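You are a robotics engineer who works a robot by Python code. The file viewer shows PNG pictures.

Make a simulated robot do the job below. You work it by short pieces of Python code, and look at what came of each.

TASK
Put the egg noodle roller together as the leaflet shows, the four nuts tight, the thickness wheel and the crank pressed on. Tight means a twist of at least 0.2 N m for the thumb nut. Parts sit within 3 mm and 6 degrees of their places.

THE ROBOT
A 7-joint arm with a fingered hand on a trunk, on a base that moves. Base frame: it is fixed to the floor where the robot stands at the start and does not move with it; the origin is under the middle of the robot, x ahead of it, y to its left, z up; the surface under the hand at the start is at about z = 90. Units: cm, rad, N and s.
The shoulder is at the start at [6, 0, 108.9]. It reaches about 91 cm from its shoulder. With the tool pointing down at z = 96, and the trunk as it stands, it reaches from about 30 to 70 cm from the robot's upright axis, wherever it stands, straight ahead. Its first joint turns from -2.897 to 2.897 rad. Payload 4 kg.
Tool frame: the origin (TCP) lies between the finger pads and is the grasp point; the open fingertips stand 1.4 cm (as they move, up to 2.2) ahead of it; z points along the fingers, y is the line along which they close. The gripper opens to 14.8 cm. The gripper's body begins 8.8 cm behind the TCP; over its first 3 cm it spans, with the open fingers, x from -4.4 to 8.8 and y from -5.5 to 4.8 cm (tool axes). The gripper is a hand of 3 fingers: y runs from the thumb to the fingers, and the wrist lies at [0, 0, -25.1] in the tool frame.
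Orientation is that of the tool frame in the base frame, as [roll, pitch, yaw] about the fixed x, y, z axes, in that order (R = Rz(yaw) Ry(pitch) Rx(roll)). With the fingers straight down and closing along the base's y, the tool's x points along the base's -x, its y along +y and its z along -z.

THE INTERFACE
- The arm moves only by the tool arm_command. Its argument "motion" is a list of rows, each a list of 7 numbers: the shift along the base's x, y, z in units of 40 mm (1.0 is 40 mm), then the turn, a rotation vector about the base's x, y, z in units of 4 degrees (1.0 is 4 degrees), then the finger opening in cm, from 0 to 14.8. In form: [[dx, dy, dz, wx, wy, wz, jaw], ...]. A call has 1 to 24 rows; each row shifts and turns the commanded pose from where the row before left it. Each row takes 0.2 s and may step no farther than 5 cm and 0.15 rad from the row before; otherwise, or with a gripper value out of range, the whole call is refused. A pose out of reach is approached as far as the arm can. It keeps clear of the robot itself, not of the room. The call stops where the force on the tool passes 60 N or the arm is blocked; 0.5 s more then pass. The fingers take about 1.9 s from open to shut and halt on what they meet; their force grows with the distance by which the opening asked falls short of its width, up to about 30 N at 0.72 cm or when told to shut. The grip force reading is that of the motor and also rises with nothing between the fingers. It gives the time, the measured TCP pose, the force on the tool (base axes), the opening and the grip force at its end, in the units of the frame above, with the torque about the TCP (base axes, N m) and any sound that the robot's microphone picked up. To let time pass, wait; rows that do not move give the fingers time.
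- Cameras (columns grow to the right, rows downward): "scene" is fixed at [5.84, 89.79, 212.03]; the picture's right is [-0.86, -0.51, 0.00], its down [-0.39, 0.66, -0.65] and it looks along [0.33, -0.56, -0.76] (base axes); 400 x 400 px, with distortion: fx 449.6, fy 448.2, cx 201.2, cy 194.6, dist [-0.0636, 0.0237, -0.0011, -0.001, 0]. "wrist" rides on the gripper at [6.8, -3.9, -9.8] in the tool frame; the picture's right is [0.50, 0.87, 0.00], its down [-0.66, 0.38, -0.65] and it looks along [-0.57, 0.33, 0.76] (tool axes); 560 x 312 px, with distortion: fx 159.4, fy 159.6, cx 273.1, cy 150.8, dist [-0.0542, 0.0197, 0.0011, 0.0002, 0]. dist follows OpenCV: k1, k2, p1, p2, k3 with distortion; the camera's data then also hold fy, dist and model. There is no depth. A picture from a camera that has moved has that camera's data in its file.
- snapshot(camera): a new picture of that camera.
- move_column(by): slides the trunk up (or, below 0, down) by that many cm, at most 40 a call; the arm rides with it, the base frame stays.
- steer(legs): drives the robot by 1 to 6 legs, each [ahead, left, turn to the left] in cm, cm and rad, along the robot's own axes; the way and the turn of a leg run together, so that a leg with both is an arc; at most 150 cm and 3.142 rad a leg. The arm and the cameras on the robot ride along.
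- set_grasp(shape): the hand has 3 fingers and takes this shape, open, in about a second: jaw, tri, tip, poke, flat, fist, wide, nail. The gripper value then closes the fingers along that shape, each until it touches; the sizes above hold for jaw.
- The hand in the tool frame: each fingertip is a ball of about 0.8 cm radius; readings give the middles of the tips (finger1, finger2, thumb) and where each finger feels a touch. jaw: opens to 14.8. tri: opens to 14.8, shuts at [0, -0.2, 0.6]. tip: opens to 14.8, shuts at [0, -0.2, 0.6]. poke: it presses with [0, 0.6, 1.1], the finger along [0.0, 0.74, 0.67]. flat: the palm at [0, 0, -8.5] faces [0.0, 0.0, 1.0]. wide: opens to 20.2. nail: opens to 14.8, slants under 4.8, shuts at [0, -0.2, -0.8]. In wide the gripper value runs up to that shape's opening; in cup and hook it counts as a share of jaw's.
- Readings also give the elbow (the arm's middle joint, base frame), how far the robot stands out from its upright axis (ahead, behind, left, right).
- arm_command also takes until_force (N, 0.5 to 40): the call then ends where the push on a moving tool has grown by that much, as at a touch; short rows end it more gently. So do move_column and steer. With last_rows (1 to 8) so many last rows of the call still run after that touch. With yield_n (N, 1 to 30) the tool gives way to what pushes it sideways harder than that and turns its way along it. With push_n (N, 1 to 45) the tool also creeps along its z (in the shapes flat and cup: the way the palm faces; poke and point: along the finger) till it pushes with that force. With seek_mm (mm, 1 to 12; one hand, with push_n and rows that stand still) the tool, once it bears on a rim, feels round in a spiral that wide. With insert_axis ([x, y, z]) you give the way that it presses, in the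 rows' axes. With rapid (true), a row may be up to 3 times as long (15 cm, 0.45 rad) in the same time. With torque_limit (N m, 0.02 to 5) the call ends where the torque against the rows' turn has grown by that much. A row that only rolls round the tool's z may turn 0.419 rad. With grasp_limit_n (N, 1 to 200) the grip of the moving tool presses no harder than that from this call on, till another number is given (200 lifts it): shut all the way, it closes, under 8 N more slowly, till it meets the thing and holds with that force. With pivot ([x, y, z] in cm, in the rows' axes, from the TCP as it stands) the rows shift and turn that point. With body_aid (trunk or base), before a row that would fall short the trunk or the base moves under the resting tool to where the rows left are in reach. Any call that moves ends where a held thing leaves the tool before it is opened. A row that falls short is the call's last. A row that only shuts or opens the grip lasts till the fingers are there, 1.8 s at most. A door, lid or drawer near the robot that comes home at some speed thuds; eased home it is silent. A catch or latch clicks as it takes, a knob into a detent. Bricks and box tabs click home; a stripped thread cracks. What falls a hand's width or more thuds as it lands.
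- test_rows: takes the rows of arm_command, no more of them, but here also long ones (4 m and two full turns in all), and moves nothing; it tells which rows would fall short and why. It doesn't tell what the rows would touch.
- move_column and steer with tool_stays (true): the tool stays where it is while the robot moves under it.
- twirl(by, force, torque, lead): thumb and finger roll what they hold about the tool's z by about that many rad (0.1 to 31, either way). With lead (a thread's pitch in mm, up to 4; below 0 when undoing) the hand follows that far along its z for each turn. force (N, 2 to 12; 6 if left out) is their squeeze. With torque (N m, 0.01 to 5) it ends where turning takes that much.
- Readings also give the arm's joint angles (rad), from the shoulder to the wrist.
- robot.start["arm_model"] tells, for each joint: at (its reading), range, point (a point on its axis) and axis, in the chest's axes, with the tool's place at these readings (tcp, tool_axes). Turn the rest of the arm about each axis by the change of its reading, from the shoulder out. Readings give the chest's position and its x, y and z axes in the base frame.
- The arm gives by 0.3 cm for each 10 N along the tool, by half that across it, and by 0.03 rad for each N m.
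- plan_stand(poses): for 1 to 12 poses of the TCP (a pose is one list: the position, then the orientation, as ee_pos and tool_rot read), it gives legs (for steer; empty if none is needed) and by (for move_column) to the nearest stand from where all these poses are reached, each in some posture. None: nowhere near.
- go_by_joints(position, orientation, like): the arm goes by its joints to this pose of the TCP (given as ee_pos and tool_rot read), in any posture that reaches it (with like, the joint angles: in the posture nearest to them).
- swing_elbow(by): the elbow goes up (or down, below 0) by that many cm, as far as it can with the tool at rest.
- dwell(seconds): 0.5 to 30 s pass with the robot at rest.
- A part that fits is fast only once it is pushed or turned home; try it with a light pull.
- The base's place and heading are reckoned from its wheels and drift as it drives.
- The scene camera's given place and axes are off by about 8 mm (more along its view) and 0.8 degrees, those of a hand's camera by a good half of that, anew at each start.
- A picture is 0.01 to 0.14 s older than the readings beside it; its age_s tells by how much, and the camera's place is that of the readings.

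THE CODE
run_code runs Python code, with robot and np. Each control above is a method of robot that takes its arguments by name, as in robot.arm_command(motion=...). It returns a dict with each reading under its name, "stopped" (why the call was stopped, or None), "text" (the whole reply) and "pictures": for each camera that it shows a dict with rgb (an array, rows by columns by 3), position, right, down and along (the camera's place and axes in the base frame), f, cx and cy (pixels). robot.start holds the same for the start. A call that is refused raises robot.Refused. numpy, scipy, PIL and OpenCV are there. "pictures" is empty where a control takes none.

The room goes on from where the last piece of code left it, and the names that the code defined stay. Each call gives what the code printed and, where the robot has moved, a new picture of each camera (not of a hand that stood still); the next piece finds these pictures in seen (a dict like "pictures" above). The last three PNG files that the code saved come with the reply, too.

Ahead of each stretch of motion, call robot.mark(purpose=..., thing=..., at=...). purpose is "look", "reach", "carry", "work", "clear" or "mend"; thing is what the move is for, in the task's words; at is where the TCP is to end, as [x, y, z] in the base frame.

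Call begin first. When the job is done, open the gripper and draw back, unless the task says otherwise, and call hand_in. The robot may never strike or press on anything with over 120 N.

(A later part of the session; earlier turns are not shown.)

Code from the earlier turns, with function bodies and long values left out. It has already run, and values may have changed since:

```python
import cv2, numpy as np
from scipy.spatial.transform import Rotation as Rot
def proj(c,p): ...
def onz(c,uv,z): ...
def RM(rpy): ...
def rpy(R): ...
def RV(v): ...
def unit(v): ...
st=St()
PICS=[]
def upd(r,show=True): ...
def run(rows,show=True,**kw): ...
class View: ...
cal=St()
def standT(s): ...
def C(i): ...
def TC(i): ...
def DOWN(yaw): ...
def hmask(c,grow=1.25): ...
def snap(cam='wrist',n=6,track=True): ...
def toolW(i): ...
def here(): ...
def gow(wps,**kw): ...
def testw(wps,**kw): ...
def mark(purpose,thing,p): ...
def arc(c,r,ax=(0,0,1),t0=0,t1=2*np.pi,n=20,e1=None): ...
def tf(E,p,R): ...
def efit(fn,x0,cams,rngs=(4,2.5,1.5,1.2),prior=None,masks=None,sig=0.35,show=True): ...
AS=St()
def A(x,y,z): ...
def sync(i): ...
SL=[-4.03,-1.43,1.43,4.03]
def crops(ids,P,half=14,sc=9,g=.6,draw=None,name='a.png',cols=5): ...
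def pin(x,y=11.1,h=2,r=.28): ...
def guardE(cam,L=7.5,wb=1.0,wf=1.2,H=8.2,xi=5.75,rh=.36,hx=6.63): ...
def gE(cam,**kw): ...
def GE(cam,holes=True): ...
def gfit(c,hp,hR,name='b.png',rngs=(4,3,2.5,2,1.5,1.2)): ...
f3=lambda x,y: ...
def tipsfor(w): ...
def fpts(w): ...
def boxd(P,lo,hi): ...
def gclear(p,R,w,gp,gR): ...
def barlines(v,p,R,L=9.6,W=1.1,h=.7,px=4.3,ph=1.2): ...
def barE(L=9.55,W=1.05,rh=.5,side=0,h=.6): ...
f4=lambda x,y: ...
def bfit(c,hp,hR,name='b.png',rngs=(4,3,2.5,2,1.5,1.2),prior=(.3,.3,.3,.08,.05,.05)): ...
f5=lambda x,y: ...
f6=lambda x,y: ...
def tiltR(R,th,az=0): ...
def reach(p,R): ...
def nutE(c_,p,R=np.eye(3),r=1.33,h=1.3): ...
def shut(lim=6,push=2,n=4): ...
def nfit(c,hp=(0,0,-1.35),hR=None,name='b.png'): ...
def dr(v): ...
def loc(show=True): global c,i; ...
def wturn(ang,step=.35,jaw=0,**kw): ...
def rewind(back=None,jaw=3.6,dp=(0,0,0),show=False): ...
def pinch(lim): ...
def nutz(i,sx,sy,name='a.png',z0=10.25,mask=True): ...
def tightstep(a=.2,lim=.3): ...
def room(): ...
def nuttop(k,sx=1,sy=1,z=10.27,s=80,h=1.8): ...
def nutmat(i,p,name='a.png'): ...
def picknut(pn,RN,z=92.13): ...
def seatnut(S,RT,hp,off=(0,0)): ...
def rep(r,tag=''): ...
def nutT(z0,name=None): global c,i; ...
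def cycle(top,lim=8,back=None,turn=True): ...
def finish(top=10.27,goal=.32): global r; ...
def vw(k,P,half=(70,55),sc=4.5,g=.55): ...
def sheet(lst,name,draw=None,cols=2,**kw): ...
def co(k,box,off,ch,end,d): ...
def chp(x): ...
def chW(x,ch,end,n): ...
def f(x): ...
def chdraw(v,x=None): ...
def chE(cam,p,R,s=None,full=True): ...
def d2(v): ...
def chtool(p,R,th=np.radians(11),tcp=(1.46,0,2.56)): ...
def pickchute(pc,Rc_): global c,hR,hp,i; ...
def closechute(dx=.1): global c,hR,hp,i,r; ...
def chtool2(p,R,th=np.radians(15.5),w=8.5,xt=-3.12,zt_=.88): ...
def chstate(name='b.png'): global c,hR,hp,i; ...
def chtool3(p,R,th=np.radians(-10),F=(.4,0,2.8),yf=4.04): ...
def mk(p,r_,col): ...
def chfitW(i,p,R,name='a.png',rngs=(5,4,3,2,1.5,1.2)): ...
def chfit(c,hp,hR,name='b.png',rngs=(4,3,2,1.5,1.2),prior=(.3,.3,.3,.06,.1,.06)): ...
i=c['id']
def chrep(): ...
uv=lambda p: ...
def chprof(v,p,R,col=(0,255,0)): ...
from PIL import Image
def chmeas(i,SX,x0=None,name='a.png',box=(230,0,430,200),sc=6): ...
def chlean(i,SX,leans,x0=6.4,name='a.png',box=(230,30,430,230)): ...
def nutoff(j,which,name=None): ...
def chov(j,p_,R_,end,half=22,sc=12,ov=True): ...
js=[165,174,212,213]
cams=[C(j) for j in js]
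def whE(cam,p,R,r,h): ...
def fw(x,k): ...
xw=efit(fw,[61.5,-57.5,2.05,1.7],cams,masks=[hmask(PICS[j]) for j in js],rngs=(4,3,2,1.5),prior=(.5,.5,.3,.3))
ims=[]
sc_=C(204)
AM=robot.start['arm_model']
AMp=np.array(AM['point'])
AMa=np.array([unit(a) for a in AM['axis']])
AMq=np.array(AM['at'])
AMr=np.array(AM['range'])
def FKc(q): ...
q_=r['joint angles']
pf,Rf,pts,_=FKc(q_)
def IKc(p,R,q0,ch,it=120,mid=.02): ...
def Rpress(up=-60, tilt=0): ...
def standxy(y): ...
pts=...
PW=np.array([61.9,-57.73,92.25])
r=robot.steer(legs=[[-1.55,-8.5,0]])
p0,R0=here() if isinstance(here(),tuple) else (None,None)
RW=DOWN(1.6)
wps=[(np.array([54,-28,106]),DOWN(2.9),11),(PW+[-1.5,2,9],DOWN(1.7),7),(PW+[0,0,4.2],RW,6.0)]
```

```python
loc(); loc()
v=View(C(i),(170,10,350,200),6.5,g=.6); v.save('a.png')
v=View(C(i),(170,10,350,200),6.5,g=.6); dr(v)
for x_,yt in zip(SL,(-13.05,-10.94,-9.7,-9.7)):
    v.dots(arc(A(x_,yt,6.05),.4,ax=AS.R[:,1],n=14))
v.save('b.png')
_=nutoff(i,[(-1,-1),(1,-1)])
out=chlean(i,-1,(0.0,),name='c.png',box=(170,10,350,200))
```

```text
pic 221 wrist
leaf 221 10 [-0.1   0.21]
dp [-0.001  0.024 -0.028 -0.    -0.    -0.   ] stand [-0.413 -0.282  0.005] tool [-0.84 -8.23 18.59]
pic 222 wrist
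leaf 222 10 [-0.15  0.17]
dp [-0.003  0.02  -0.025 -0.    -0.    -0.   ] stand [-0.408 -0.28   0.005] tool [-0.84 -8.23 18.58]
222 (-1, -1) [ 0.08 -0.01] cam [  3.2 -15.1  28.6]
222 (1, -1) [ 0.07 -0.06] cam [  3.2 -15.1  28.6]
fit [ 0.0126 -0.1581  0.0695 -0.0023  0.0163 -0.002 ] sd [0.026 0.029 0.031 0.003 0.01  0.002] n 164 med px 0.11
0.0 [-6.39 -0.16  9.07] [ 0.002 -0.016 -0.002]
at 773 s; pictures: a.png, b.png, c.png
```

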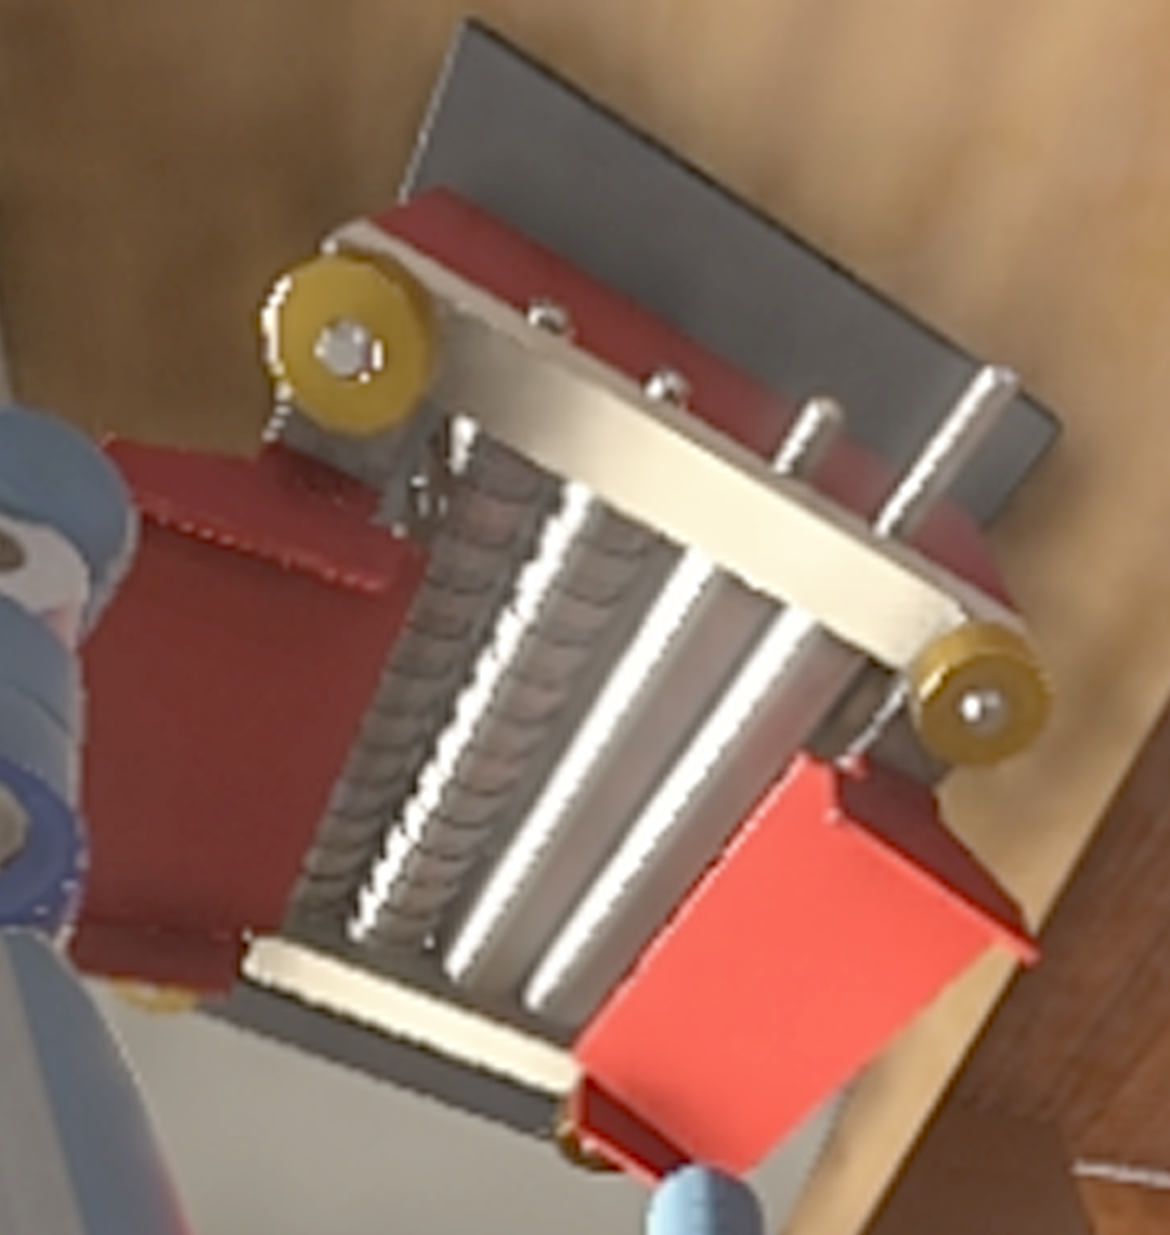

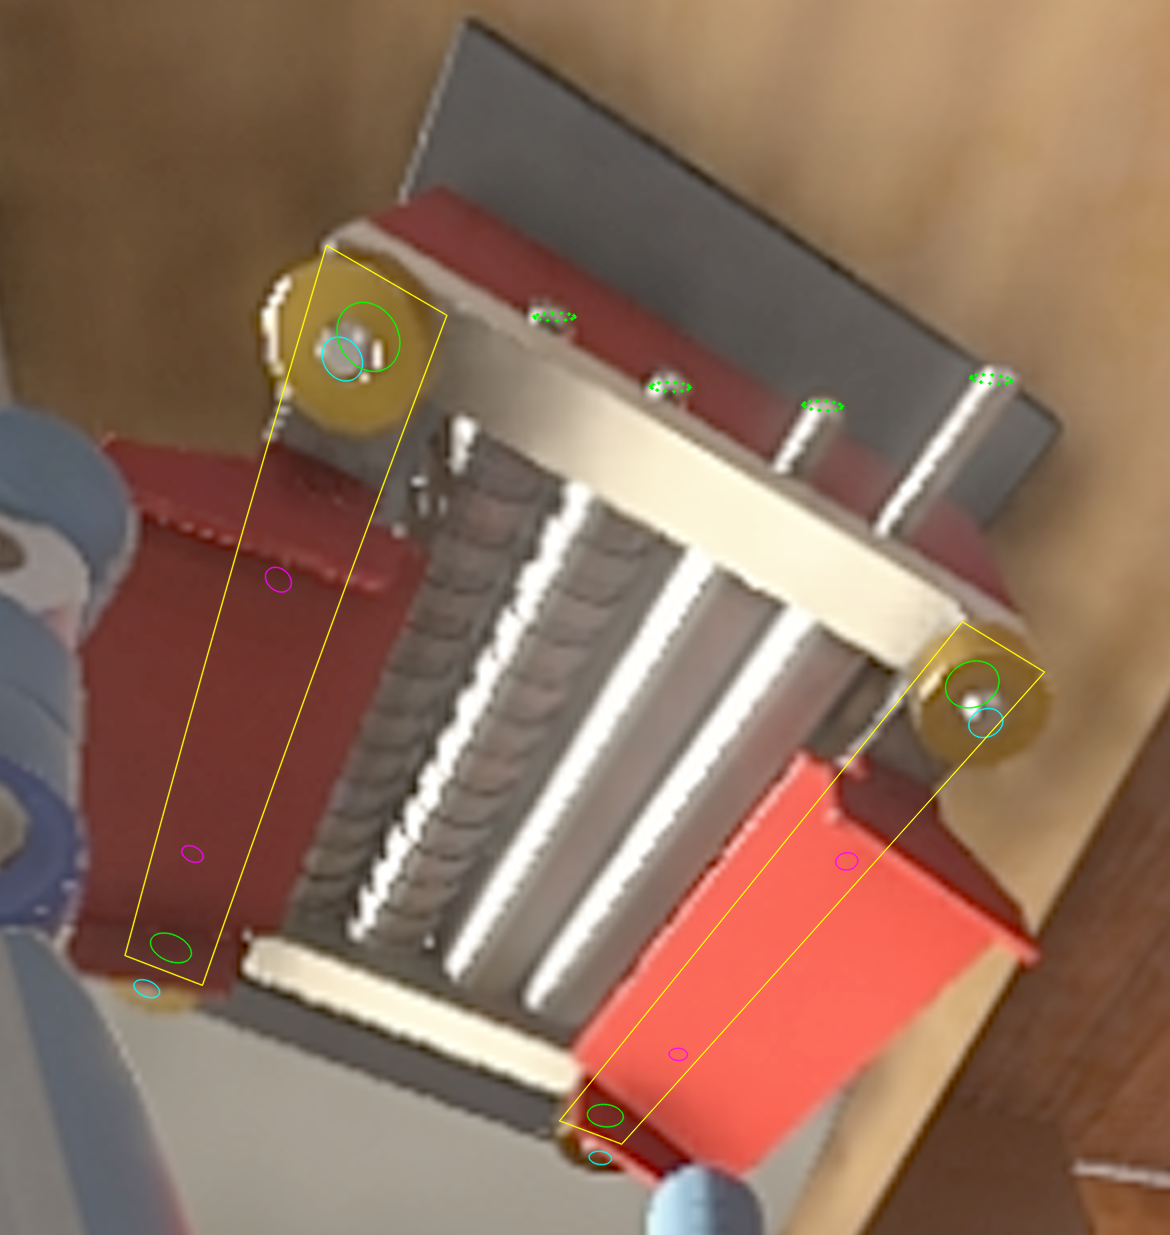

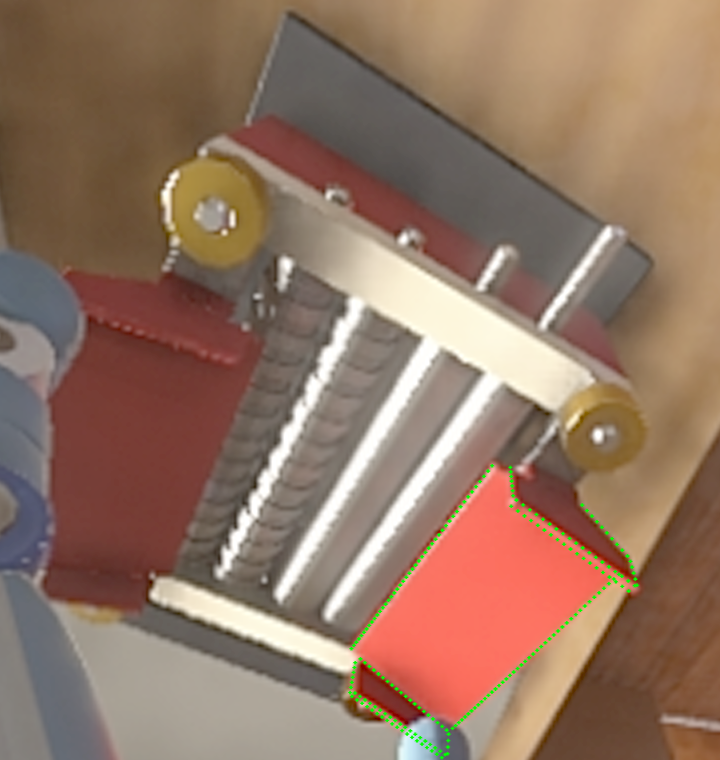

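```python
ims=[]
for sx in(1,-1):
    u=proj(C(i),A(sx*6.6,-6,9.5)).astype(int)
    v=View(C(i),(u[0]-20,u[1]-20,u[0]+20,u[1]+20),18,g=.45)
    for a in(-1.08,1.08): v.circ(A(sx*AS.hx+a+.07,-6.05,9.0),.04,col=(0,255,0))
    ims.append(v.im)
Image.fromarray(np.hstack(ims)).save('b.png')
sync(i)
r=gow(wps,v=4.2,w=.145,rnd=3)
loc()
def whmat(i,p,name='a.png',r0=1.95,h0=1.55):
    ci=C(i); d=ci['position']-p; a=np.arctan2(d[1],d[0])
    fn=lambda x,k:tf(np.r_[arc((0,0,0),x[2]-.03,n=48),arc((0,0,-x[3]),x[2],t0=a-1.2,t1=a+1.2,n=20)],np.array([x[0],x[1],90.73+x[3]]),np.eye(3))
    x=efit(fn,[p[0],p[1],r0,h0],[ci],masks=[hmask(PICS[i],.95)],rngs=(6,4,3,2,1.5),prior=(.5,.5,.1,.1))
    u=proj(ci,p).astype(int); View(ci,(u[0]-45,u[1]-40,u[0]+45,u[1]+40),11,g=.45).dots(fn(x,0)).save(name); return x
xw=whmat(i,PW)
```

```text
t 777.5 pos [62.0, -57.6, 96.49] rot [3.139, -0.004, 1.593] F [0.2, -0.2, -0.1] T [0.01, -0.01, -0.02] w 5.92 g 0.1 stop None
   | joints allow a turn about the tool's z of: [3.491, -2.618]
pic 223 wrist
leaf 223 0 None
dp [0. 0. 0. 0. 0. 0.] stand [-0.408 -0.28   0.005] tool [ 39.95 -50.49   4.91]
fit [ 61.8271 -57.708    1.9242   1.1402] sd [0.029 0.036 0.015 0.082] n 62 med px 0.73
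at 777 s; pictures: scene, wrist, b.png, a.png
```

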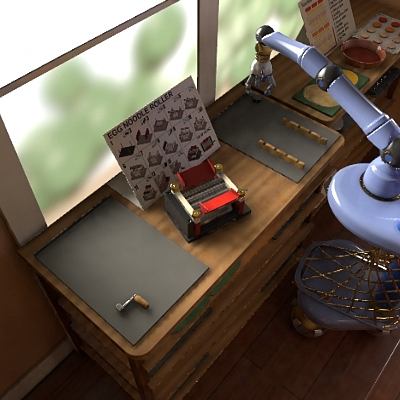

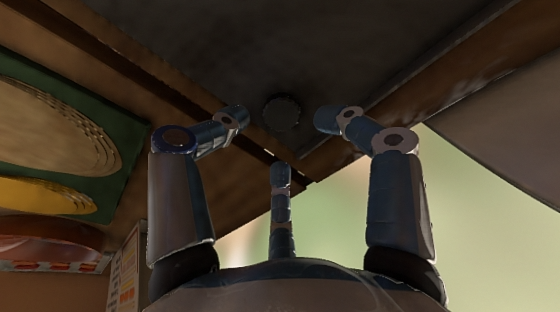

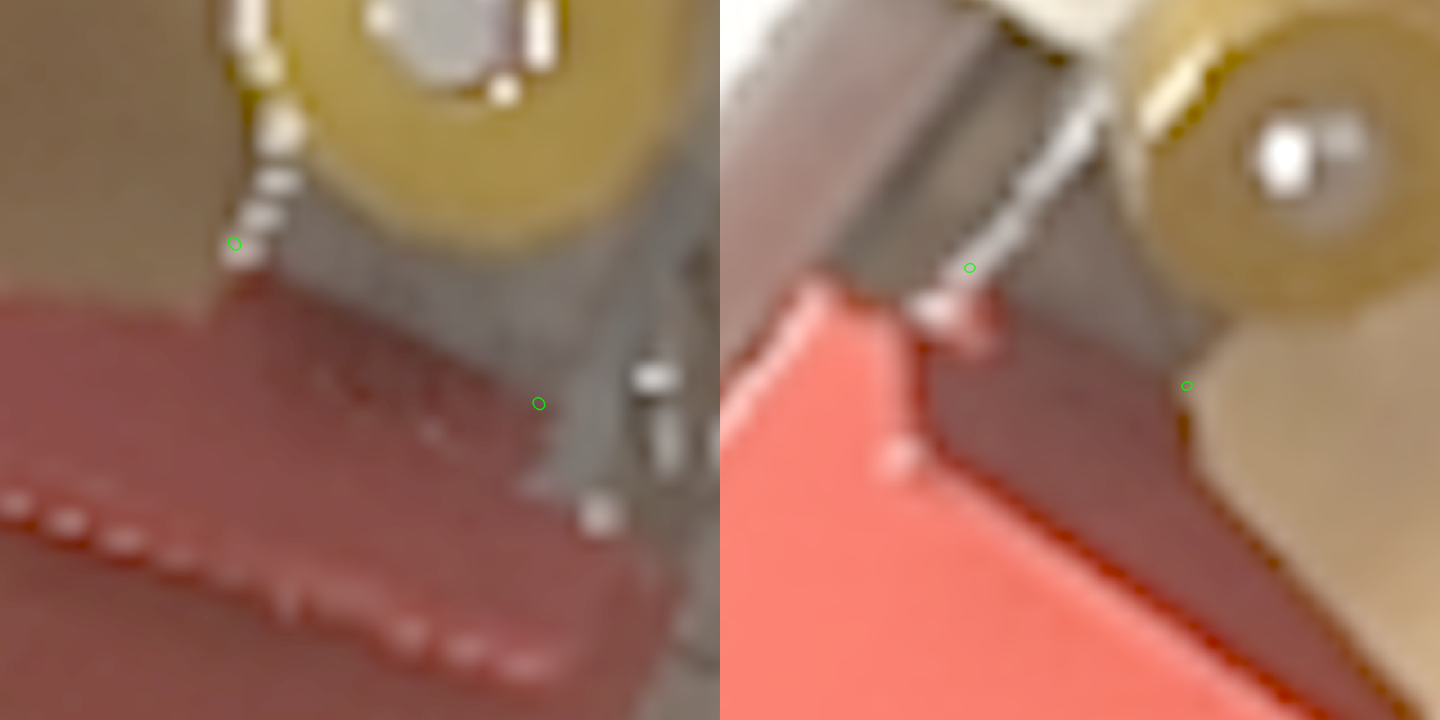

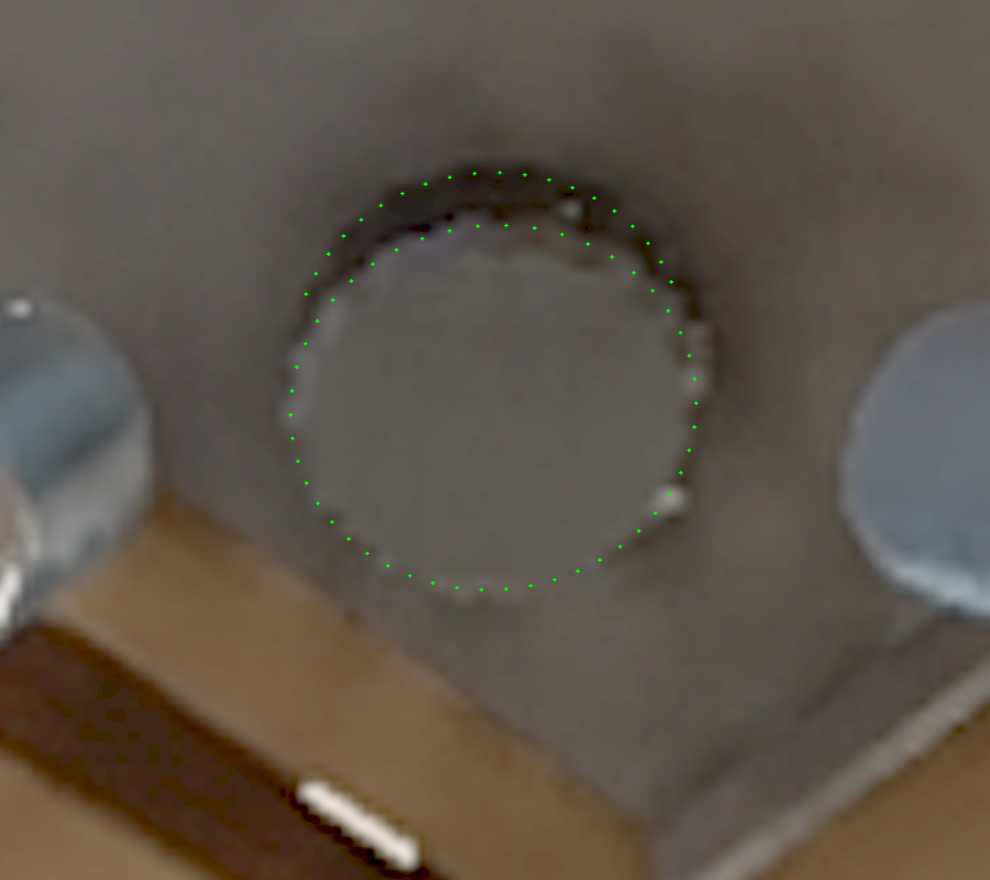

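```python
sync(i)
q=np.array([61.79,-57.65,92.3])
r=gow([(q+[0,0,1.0],RW,5.3),(q,RW,5.0)],v=1.2,until_force=3.2)
print(r['fingertips'])
if r['stopped'] is None and 'touch' not in r['text']:
    r=pinch(6); upd(r); print(r['fingertips'])
c=snap(); i=c['id']
View(TC(c),(225,80,345,200),8,g=.45).save('a.png')
```

```text
t 779.6 pos [62.16, -57.42, 92.26] rot [-3.138, 0.0, 1.595] F [-0.6, 0.8, 0.3] T [0.02, -0.01, 0.0] w 4.99 g 0.1 stop None
   | touch: [[2.58, 1.68, 1.44], -, -]
   | joints allow a turn about the tool's z of: [3.491, -2.793]
[[2.72, 1.54, 0.47], [-2.76, 1.65, 0.54], [0.01, -3.16, 0.63]]
pic 224 wrist
at 780 s; pictures: scene, wrist, a.png
```

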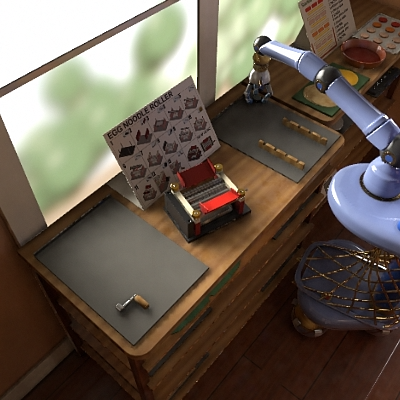

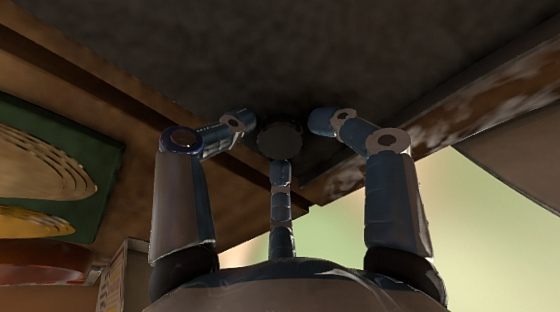

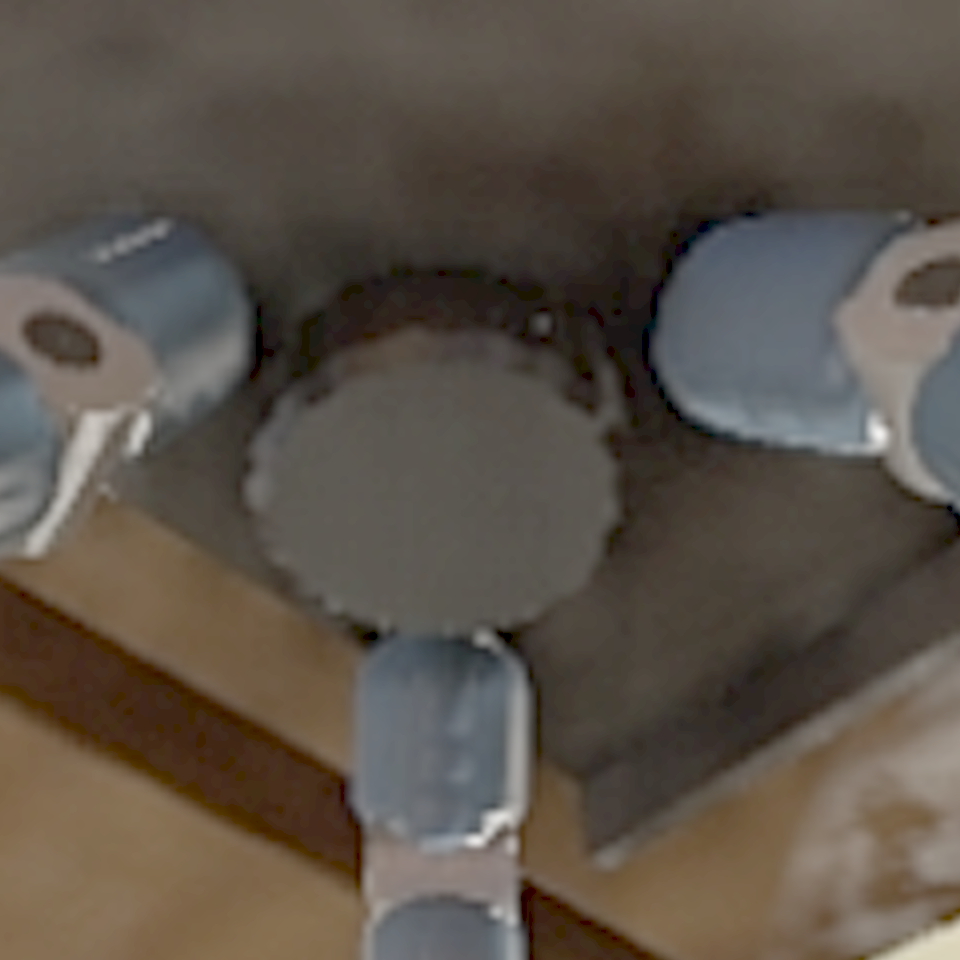

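```python
r=run([[0,0,.12/4,0,0,0,4.4]],show=False)
r=pinch(6); upd(r); print(r['fingertips'])
c=snap(); i=c['id']
def whfit(c,hp=(0,0,0),hR=None,name='a.png',free=False,r0=1.93,h0=1.5):
    hR=RM([np.pi,0,0]) if hR is None else hR; hp=np.array(hp,float); tc=TC(c)
    d=hR.T@(tc['position']-hp); a=np.arctan2(d[1],d[0])
    fn=lambda x,k:tf(np.r_[arc((0,0,0),x[5]-.2,n=48),arc((0,0,-x[6]),x[5],t0=a-1.1,t1=a+1.1,n=20)],hp+x[:3],RV([x[3],x[4],0])@hR)
    x=efit(fn,[0,0,0,0,0,r0,h0],[tc],prior=(.15,.15,.1,.03,.03,.05,.05),rngs=(3,2,1.5,1.2))
    View(tc,(235,100,325,185),11,g=.45).dots(fn(x,0)).save(name); return hp+x[:3],RV([x[3],x[4],0])@hR
hp,hR=whfit(c,(0,0,.05))
```

```text
t 781.7 pos [62.14, -57.39, 92.3] rot [-3.138, 0.0, 1.595] F [0.1, 0.1, 0.5] T [-0.04, 0.0, 0.0] w 3.37 g 4.7 stop None
   | mean force: [-0.12, 0.05, 0.05]
   | touch: [[1.65, 0.92, 0.51], [-1.74, 0.96, 0.39], [-0.09, -1.68, 0.59]]
   | joints allow a turn about the tool's z of: [3.491, -2.793]
[[2.11, 1.28, 0.43], [-2.17, 1.31, 0.51], [-0.04, -2.23, 0.65]]
pic 225 wrist
fit [-0.0057  0.1024 -0.017  -0.0466 -0.1167  2.0128  1.4206] sd [0.055 0.038 0.083 0.013 0.012 0.017 0.043] n 54 med px 0.42
at 782 s; pictures: scene, wrist, a.png
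```

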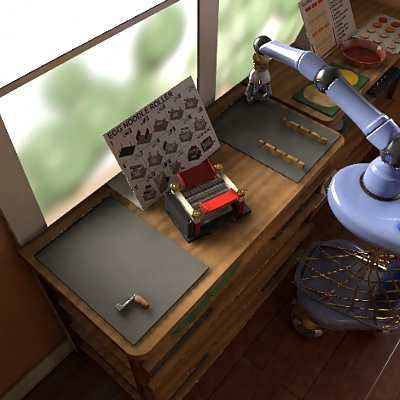

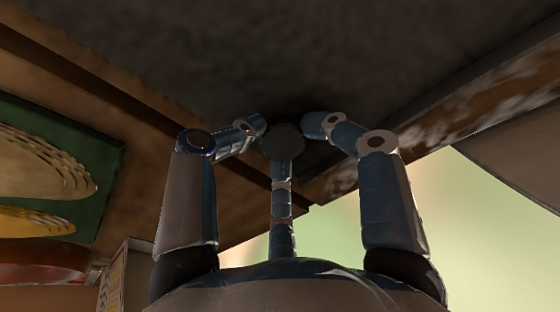

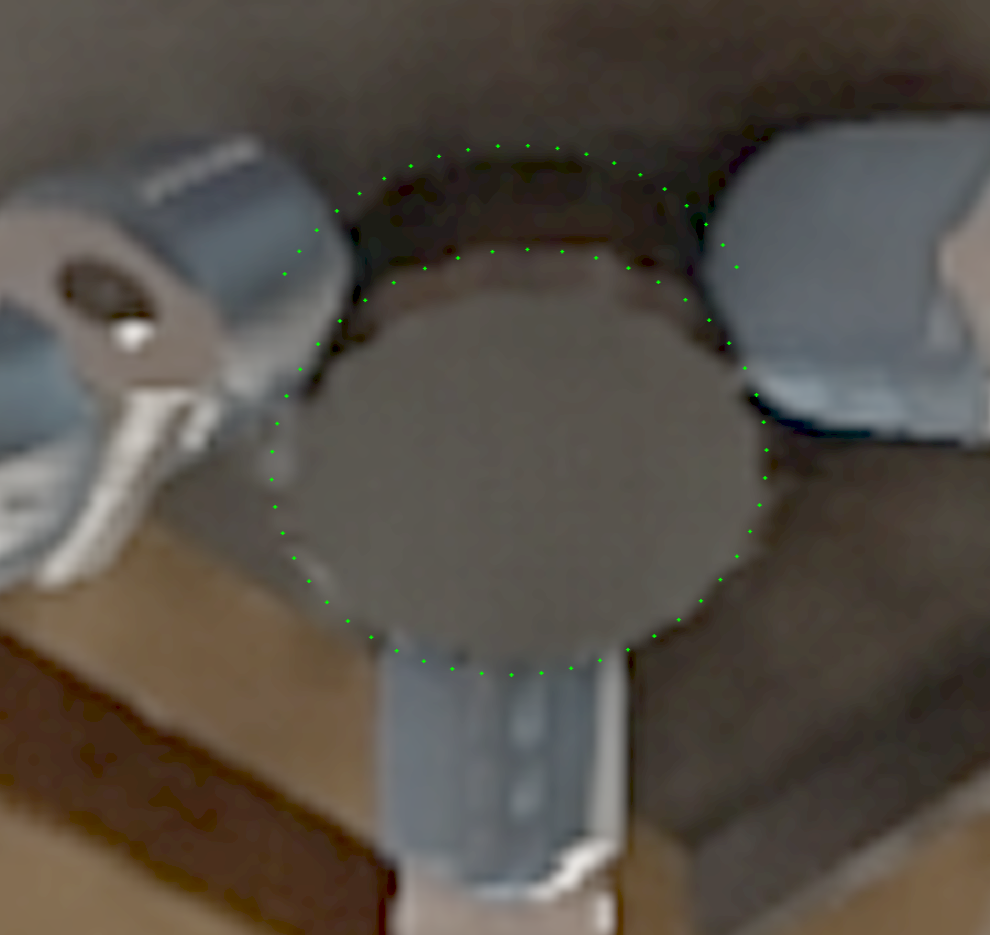

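```python
r=pinch(16); upd(r); print(r['fingertips'])
c=snap(); i=c['id']; iW0=i
def whfit(c,hp=(0,0,0),hR=None,name='a.png',r1=1.62,r0=1.93,h0=1.5,ch=.3,tl=.003,pr=.1):
    hR=RM([np.pi,0,0]) if hR is None else hR; hp=np.array(hp,float); tc=TC(c)
    d=hR.T@(tc['position']-hp); a=np.arctan2(d[1],d[0])
    fn=lambda x,k:tf(np.r_[arc((0,0,0),x[5],n=48),arc((0,0,-x[8]),x[6],t0=a-.8,t1=a+.8,n=16),arc((0,0,-x[7]),x[6],t0=a-.7,t1=a+.7,n=16)],hp+x[:3],RV([x[3],x[4],0])@hR)
    x=efit(fn,[0,0,0,0,0,r1,r0,h0,ch],[tc],prior=(.15,.15,.1,tl,tl,pr,pr,pr,pr),rngs=(2,1.5,1.2))
    View(tc,(235,100,325,185),11,g=.45).dots(fn(x,0)).save(name); return hp+x[:3],RV([x[3],x[4],0])@hR,x
hp,hR,xW=whfit(c,(-.05,.07,.03),r1=1.7,ch=.25)
```

```text
t 782.4 pos [62.14, -57.39, 92.31] rot [-3.138, 0.0, 1.595] F [0.2, -0.1, 0.9] T [0.01, 0.01, 0.02] w 3.34 g 14.3 stop None
   | mean force: [0.21, -0.16, -0.02]
   | touch: [[1.66, 0.98, 0.49], [-1.71, 0.95, 0.52], [-0.11, -1.72, 0.53]]
   | joints allow a turn about the tool's z of: [3.491, -2.793]
[[2.12, 1.21, 0.45], [-2.12, 1.31, 0.5], [0.0, -2.21, 0.49]]
pic 226 wrist
fit [-0.0795  0.117  -0.0764  0.0007  0.0004  1.7747  1.9763  1.5456  0.2037] sd [0.058 0.04  0.085 0.003 0.003 0.016 0.036 0.07  0.057] n 64 med px 0.29
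at 782 s; pictures: scene, wrist, a.png
```

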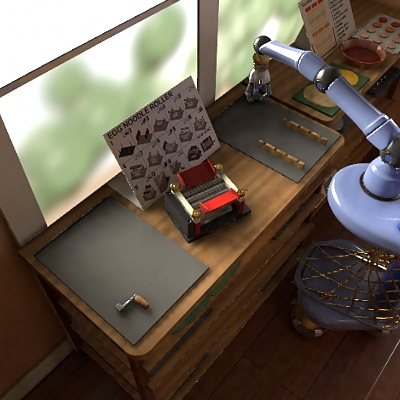

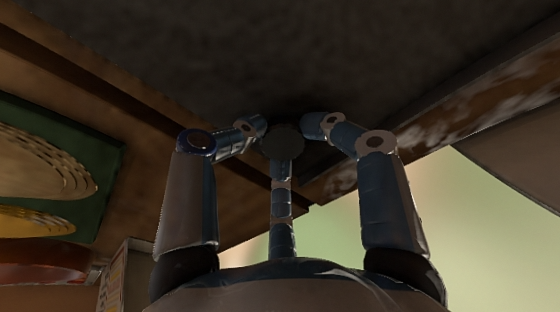

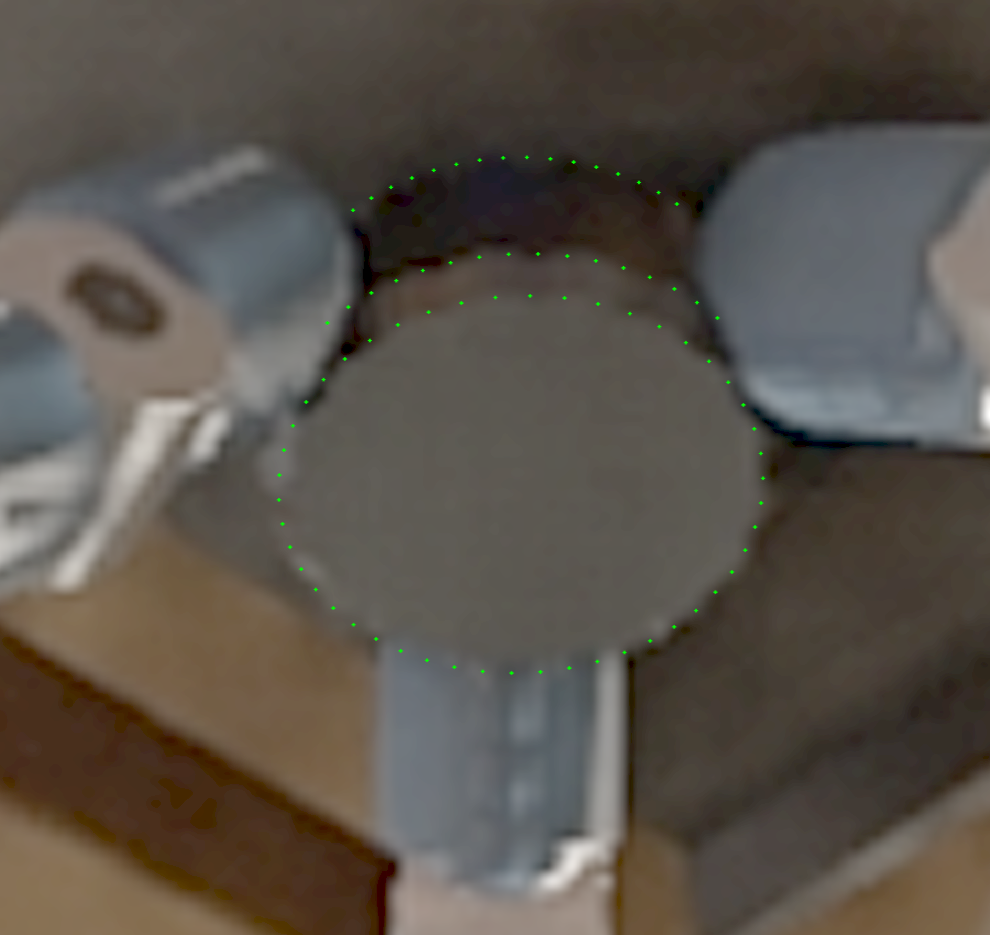

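```python
hpW=np.array([-.08,.13,1.5])   # centre of the bored face in the tool frame
def wheelpose(x,y,z,tilt=0,up=-60):
    R=Rpress(up,tilt); return A(x,y,z)-R@hpW,R
sync(i); p0,R0=toolW(i)
pL,RL=wheelpose(-1.43,-16.2,6.3,8); print(pL,rpy(RL),RL[:,2])
dR=Rot.from_matrix(RL@R0.T).as_rotvec(); print(np.linalg.norm(dR))
wps=[(p0+[-.3,.2,4],R0),(np.array([52,-40,104]),RV(.4*dR)@R0),(pL-RL[:,2]*4+[0,0,4.5],RV(.92*dR)@R0),(pL,RL)]
testw(wps)
def simpath(wps,q0,ch,n=5):
    q=np.array(q0); p,R=here()
    for w_ in wps:
        d=Rot.from_matrix(w_[1]@R.T).as_rotvec()
        for f in np.linspace(0,1,n+1)[1:]:
            q,e,pts=IKc(p+f*(w_[0]-p),RV(f*d)@R,q,ch,it=25,mid=.005)
            print(q.round(2),round(e,1),'el',pts[3].round(),'wr',pts[5].round())
        p,R=w_[0],w_[1]
chW=lambda: standT(cal.cur)[0]@np.array(st.r['chest position'])+standT(cal.cur)[1]
print(chW()); simpath(wps,r['joint angles'],chW(),3)
```

```text
[40.81785006 -9.22577691 98.30998953] [-1.7316764  -0.5179891  -0.41366711] [ 0.46940317  0.87194696 -0.1391731 ]
2.015863060143463
every row is in reach
fingertips at the last pose, as now bent (base frame): [[43.6, -9.7, 98.4], [40.3, -8.3, 96.2], [40.6, -7.8, 100.2]]
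[ -4.51614203 -35.5095674  108.83      ]
[ 0.31  1.11 -0.12  0.63  0.1   1.4  -0.41] 0.0 el [ 32. -46. 120.] wr [ 62. -57. 119.]
[ 0.31  1.1  -0.12  0.61  0.1   1.43 -0.41] 0.0 el [ 31. -46. 121.] wr [ 62. -57. 120.]
[ 0.31  1.09 -0.11  0.59  0.1   1.46 -0.41] 0.0 el [ 31. -46. 121.] wr [ 62. -57. 121.]
[ 0.33  0.94 -0.05  0.82  0.22  1.5  -0.25] 0.0 el [ 29. -45. 126.] wr [ 60. -57. 123.]
[ 0.36  0.79  0.01  1.06  0.36  1.49 -0.1 ] 0.0 el [ 26. -45. 130.] wr [ 56. -56. 124.]
[0.4  0.65 0.07 1.32 0.53 1.44 0.01] 0.0 el [ 23. -44. 134.] wr [ 52. -55. 124.]
[0.44 0.49 0.16 1.75 0.83 1.26 0.04] 0.0 el [ 19. -43. 137.] wr [ 46. -50. 120.]
[ 0.46  0.39  0.28  2.15  1.25  1.1  -0.08] 0.0 el [ 16. -42. 139.] wr [ 38. -44. 115.]
[ 0.4   0.39  0.45  2.5   1.89  1.08 -0.39] 0.0 el [ 17. -40. 139.] wr [ 29. -35. 109.]
[ 0.37  0.49  0.47  2.5   2.    1.09 -0.49] 0.0 el [ 20. -41. 137.] wr [ 29. -34. 107.]
[ 0.34  0.6   0.48  2.49  2.1   1.12 -0.59] 0.0 el [ 22. -41. 135.] wr [ 29. -32. 104.]
[ 0.32  0.7   0.5   2.47  2.18  1.15 -0.68] 0.0 el [ 25. -41. 132.] wr [ 29. -31. 102.]
at 782 s; pictures: scene, wrist
```

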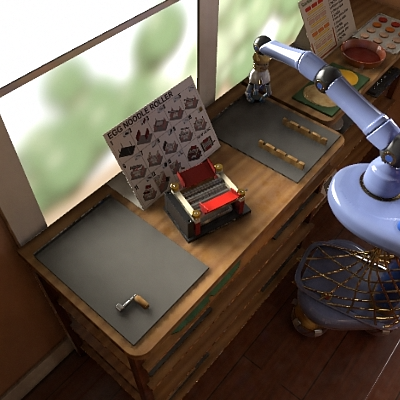

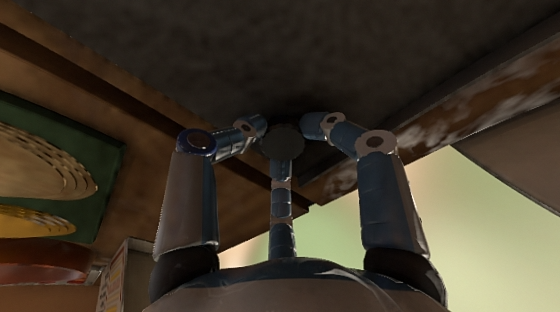

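```python
wps=[(p0+[-.3,.2,4],R0),(np.array([53,-38,104]),RV(.42*dR)@R0),(pL-RL[:,2]*4+[2.5,-1,3.5],RV(.92*dR)@R0),(pL,RL)]
mark('carry','thickness wheel',A(-1.43,-11.4,6.05))
r=gow(wps,v=3.6,w=.12,rnd=3)
print(r['joint angles'],r['elbow'],r['fingertips'],r['chest position'])
loc()
v=View(C(i),(150,0,420,200),4.4,g=.6); dr(v)
for x_,yt in zip(SL,(-13.05,-10.94,-9.7,-9.7)):
    v.dots(arc(A(x_,yt,6.05),.4,ax=AS.R[:,1],n=14))
v.save('a.png')
```

```text
t 786.8 pos [41.32, -8.88, 98.56] rot [-1.734, -0.521, -0.416] F [-0.3, 1.1, -0.2] T [-0.01, 0.02, -0.01] w 3.2 g 16.2 stop None
   | touch: [[1.59, 1.1, 0.53], [-1.62, 1.09, 0.52], [0.03, -1.58, 0.45]]
   | joints allow a turn about the tool's z of: [4.887, -2.618]
[0.239, 0.668, 0.405, 2.463, 2.18, 1.199, -0.628] [24.61, -39.2, 133.34] [[2.12, 1.21, 0.45], [-2.16, 1.18, 0.44], [-0.03, -2.04, 0.42]] [-4.3, -34.96, 108.82]
pic 227 wrist
leaf 227 6 [-0.32 -0.03]
dp [ 0.004  0.028  0.015 -0.    -0.     0.   ] stand [-0.432 -0.277  0.004] tool [ -1.28 -17.71   6.82]
at 787 s; pictures: scene, wrist, a.png
```

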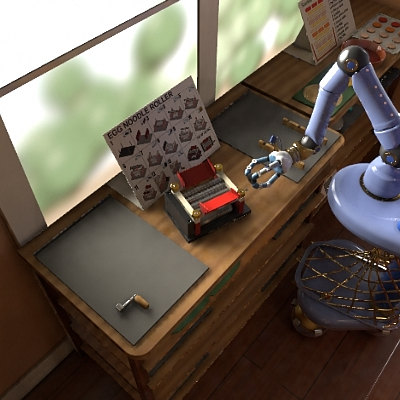

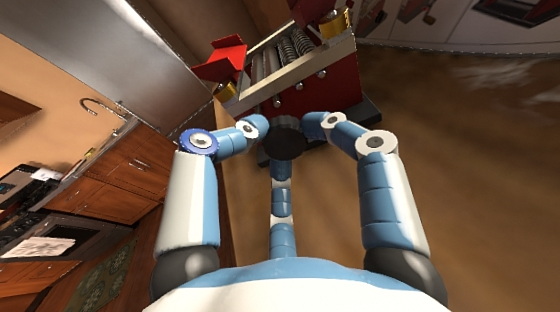

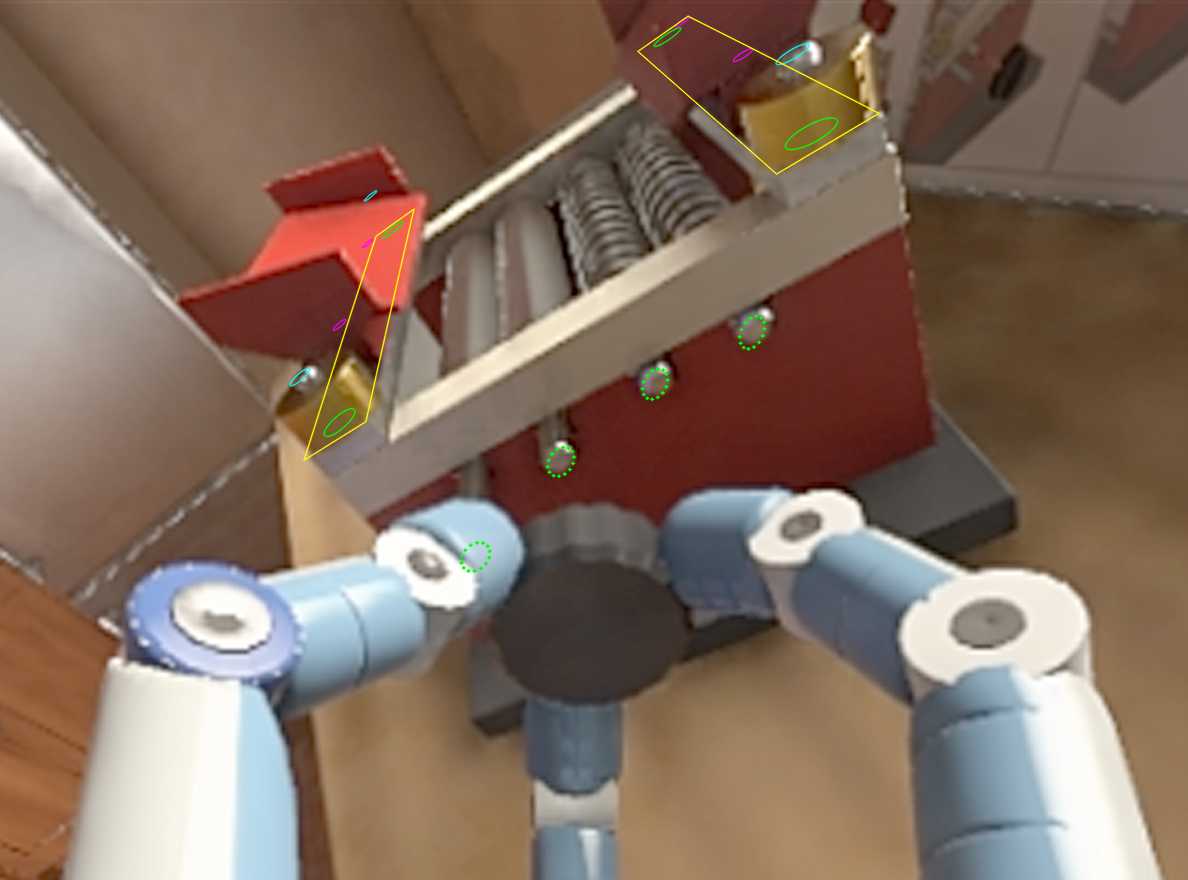

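```python
iL=i
hp,hR,xW2=whfit(c,(-.1,.17,-.04),r1=1.775,r0=1.976,h0=1.545,ch=.2,tl=.03,pr=.01,name='b.png')
v=View(C(i),(262,60,332,115),18,g=.6)
for x_,yt in zip(SL,(-13.05,-10.94,-9.7,-9.7)):
    v.dots(arc(A(x_,yt,6.05),.4,ax=AS.R[:,1],n=14))
v.save('a.png')
v=View(C(222),(280,55,335,100),22,g=.6)
for x_,yt in zip(SL,(-13.05,-10.94,-9.7,-9.7)):
    v.dots(arc(A(x_,yt,6.05),.4,ax=AS.R[:,1],n=14)); 
    if yt<-10: v.dots(arc(A(x_,-9.4,6.05),.4,ax=AS.R[:,1],n=14))
v.save('c.png')
```

```text
fit [-0.0453  0.2148  0.1307  0.0134  0.0134  1.7759  1.9697  1.5392  0.2025] sd [0.026 0.02  0.042 0.009 0.008 0.008 0.009 0.01  0.009] n 72 med px 0.21
at 787 s; pictures: b.png, a.png, c.png
```

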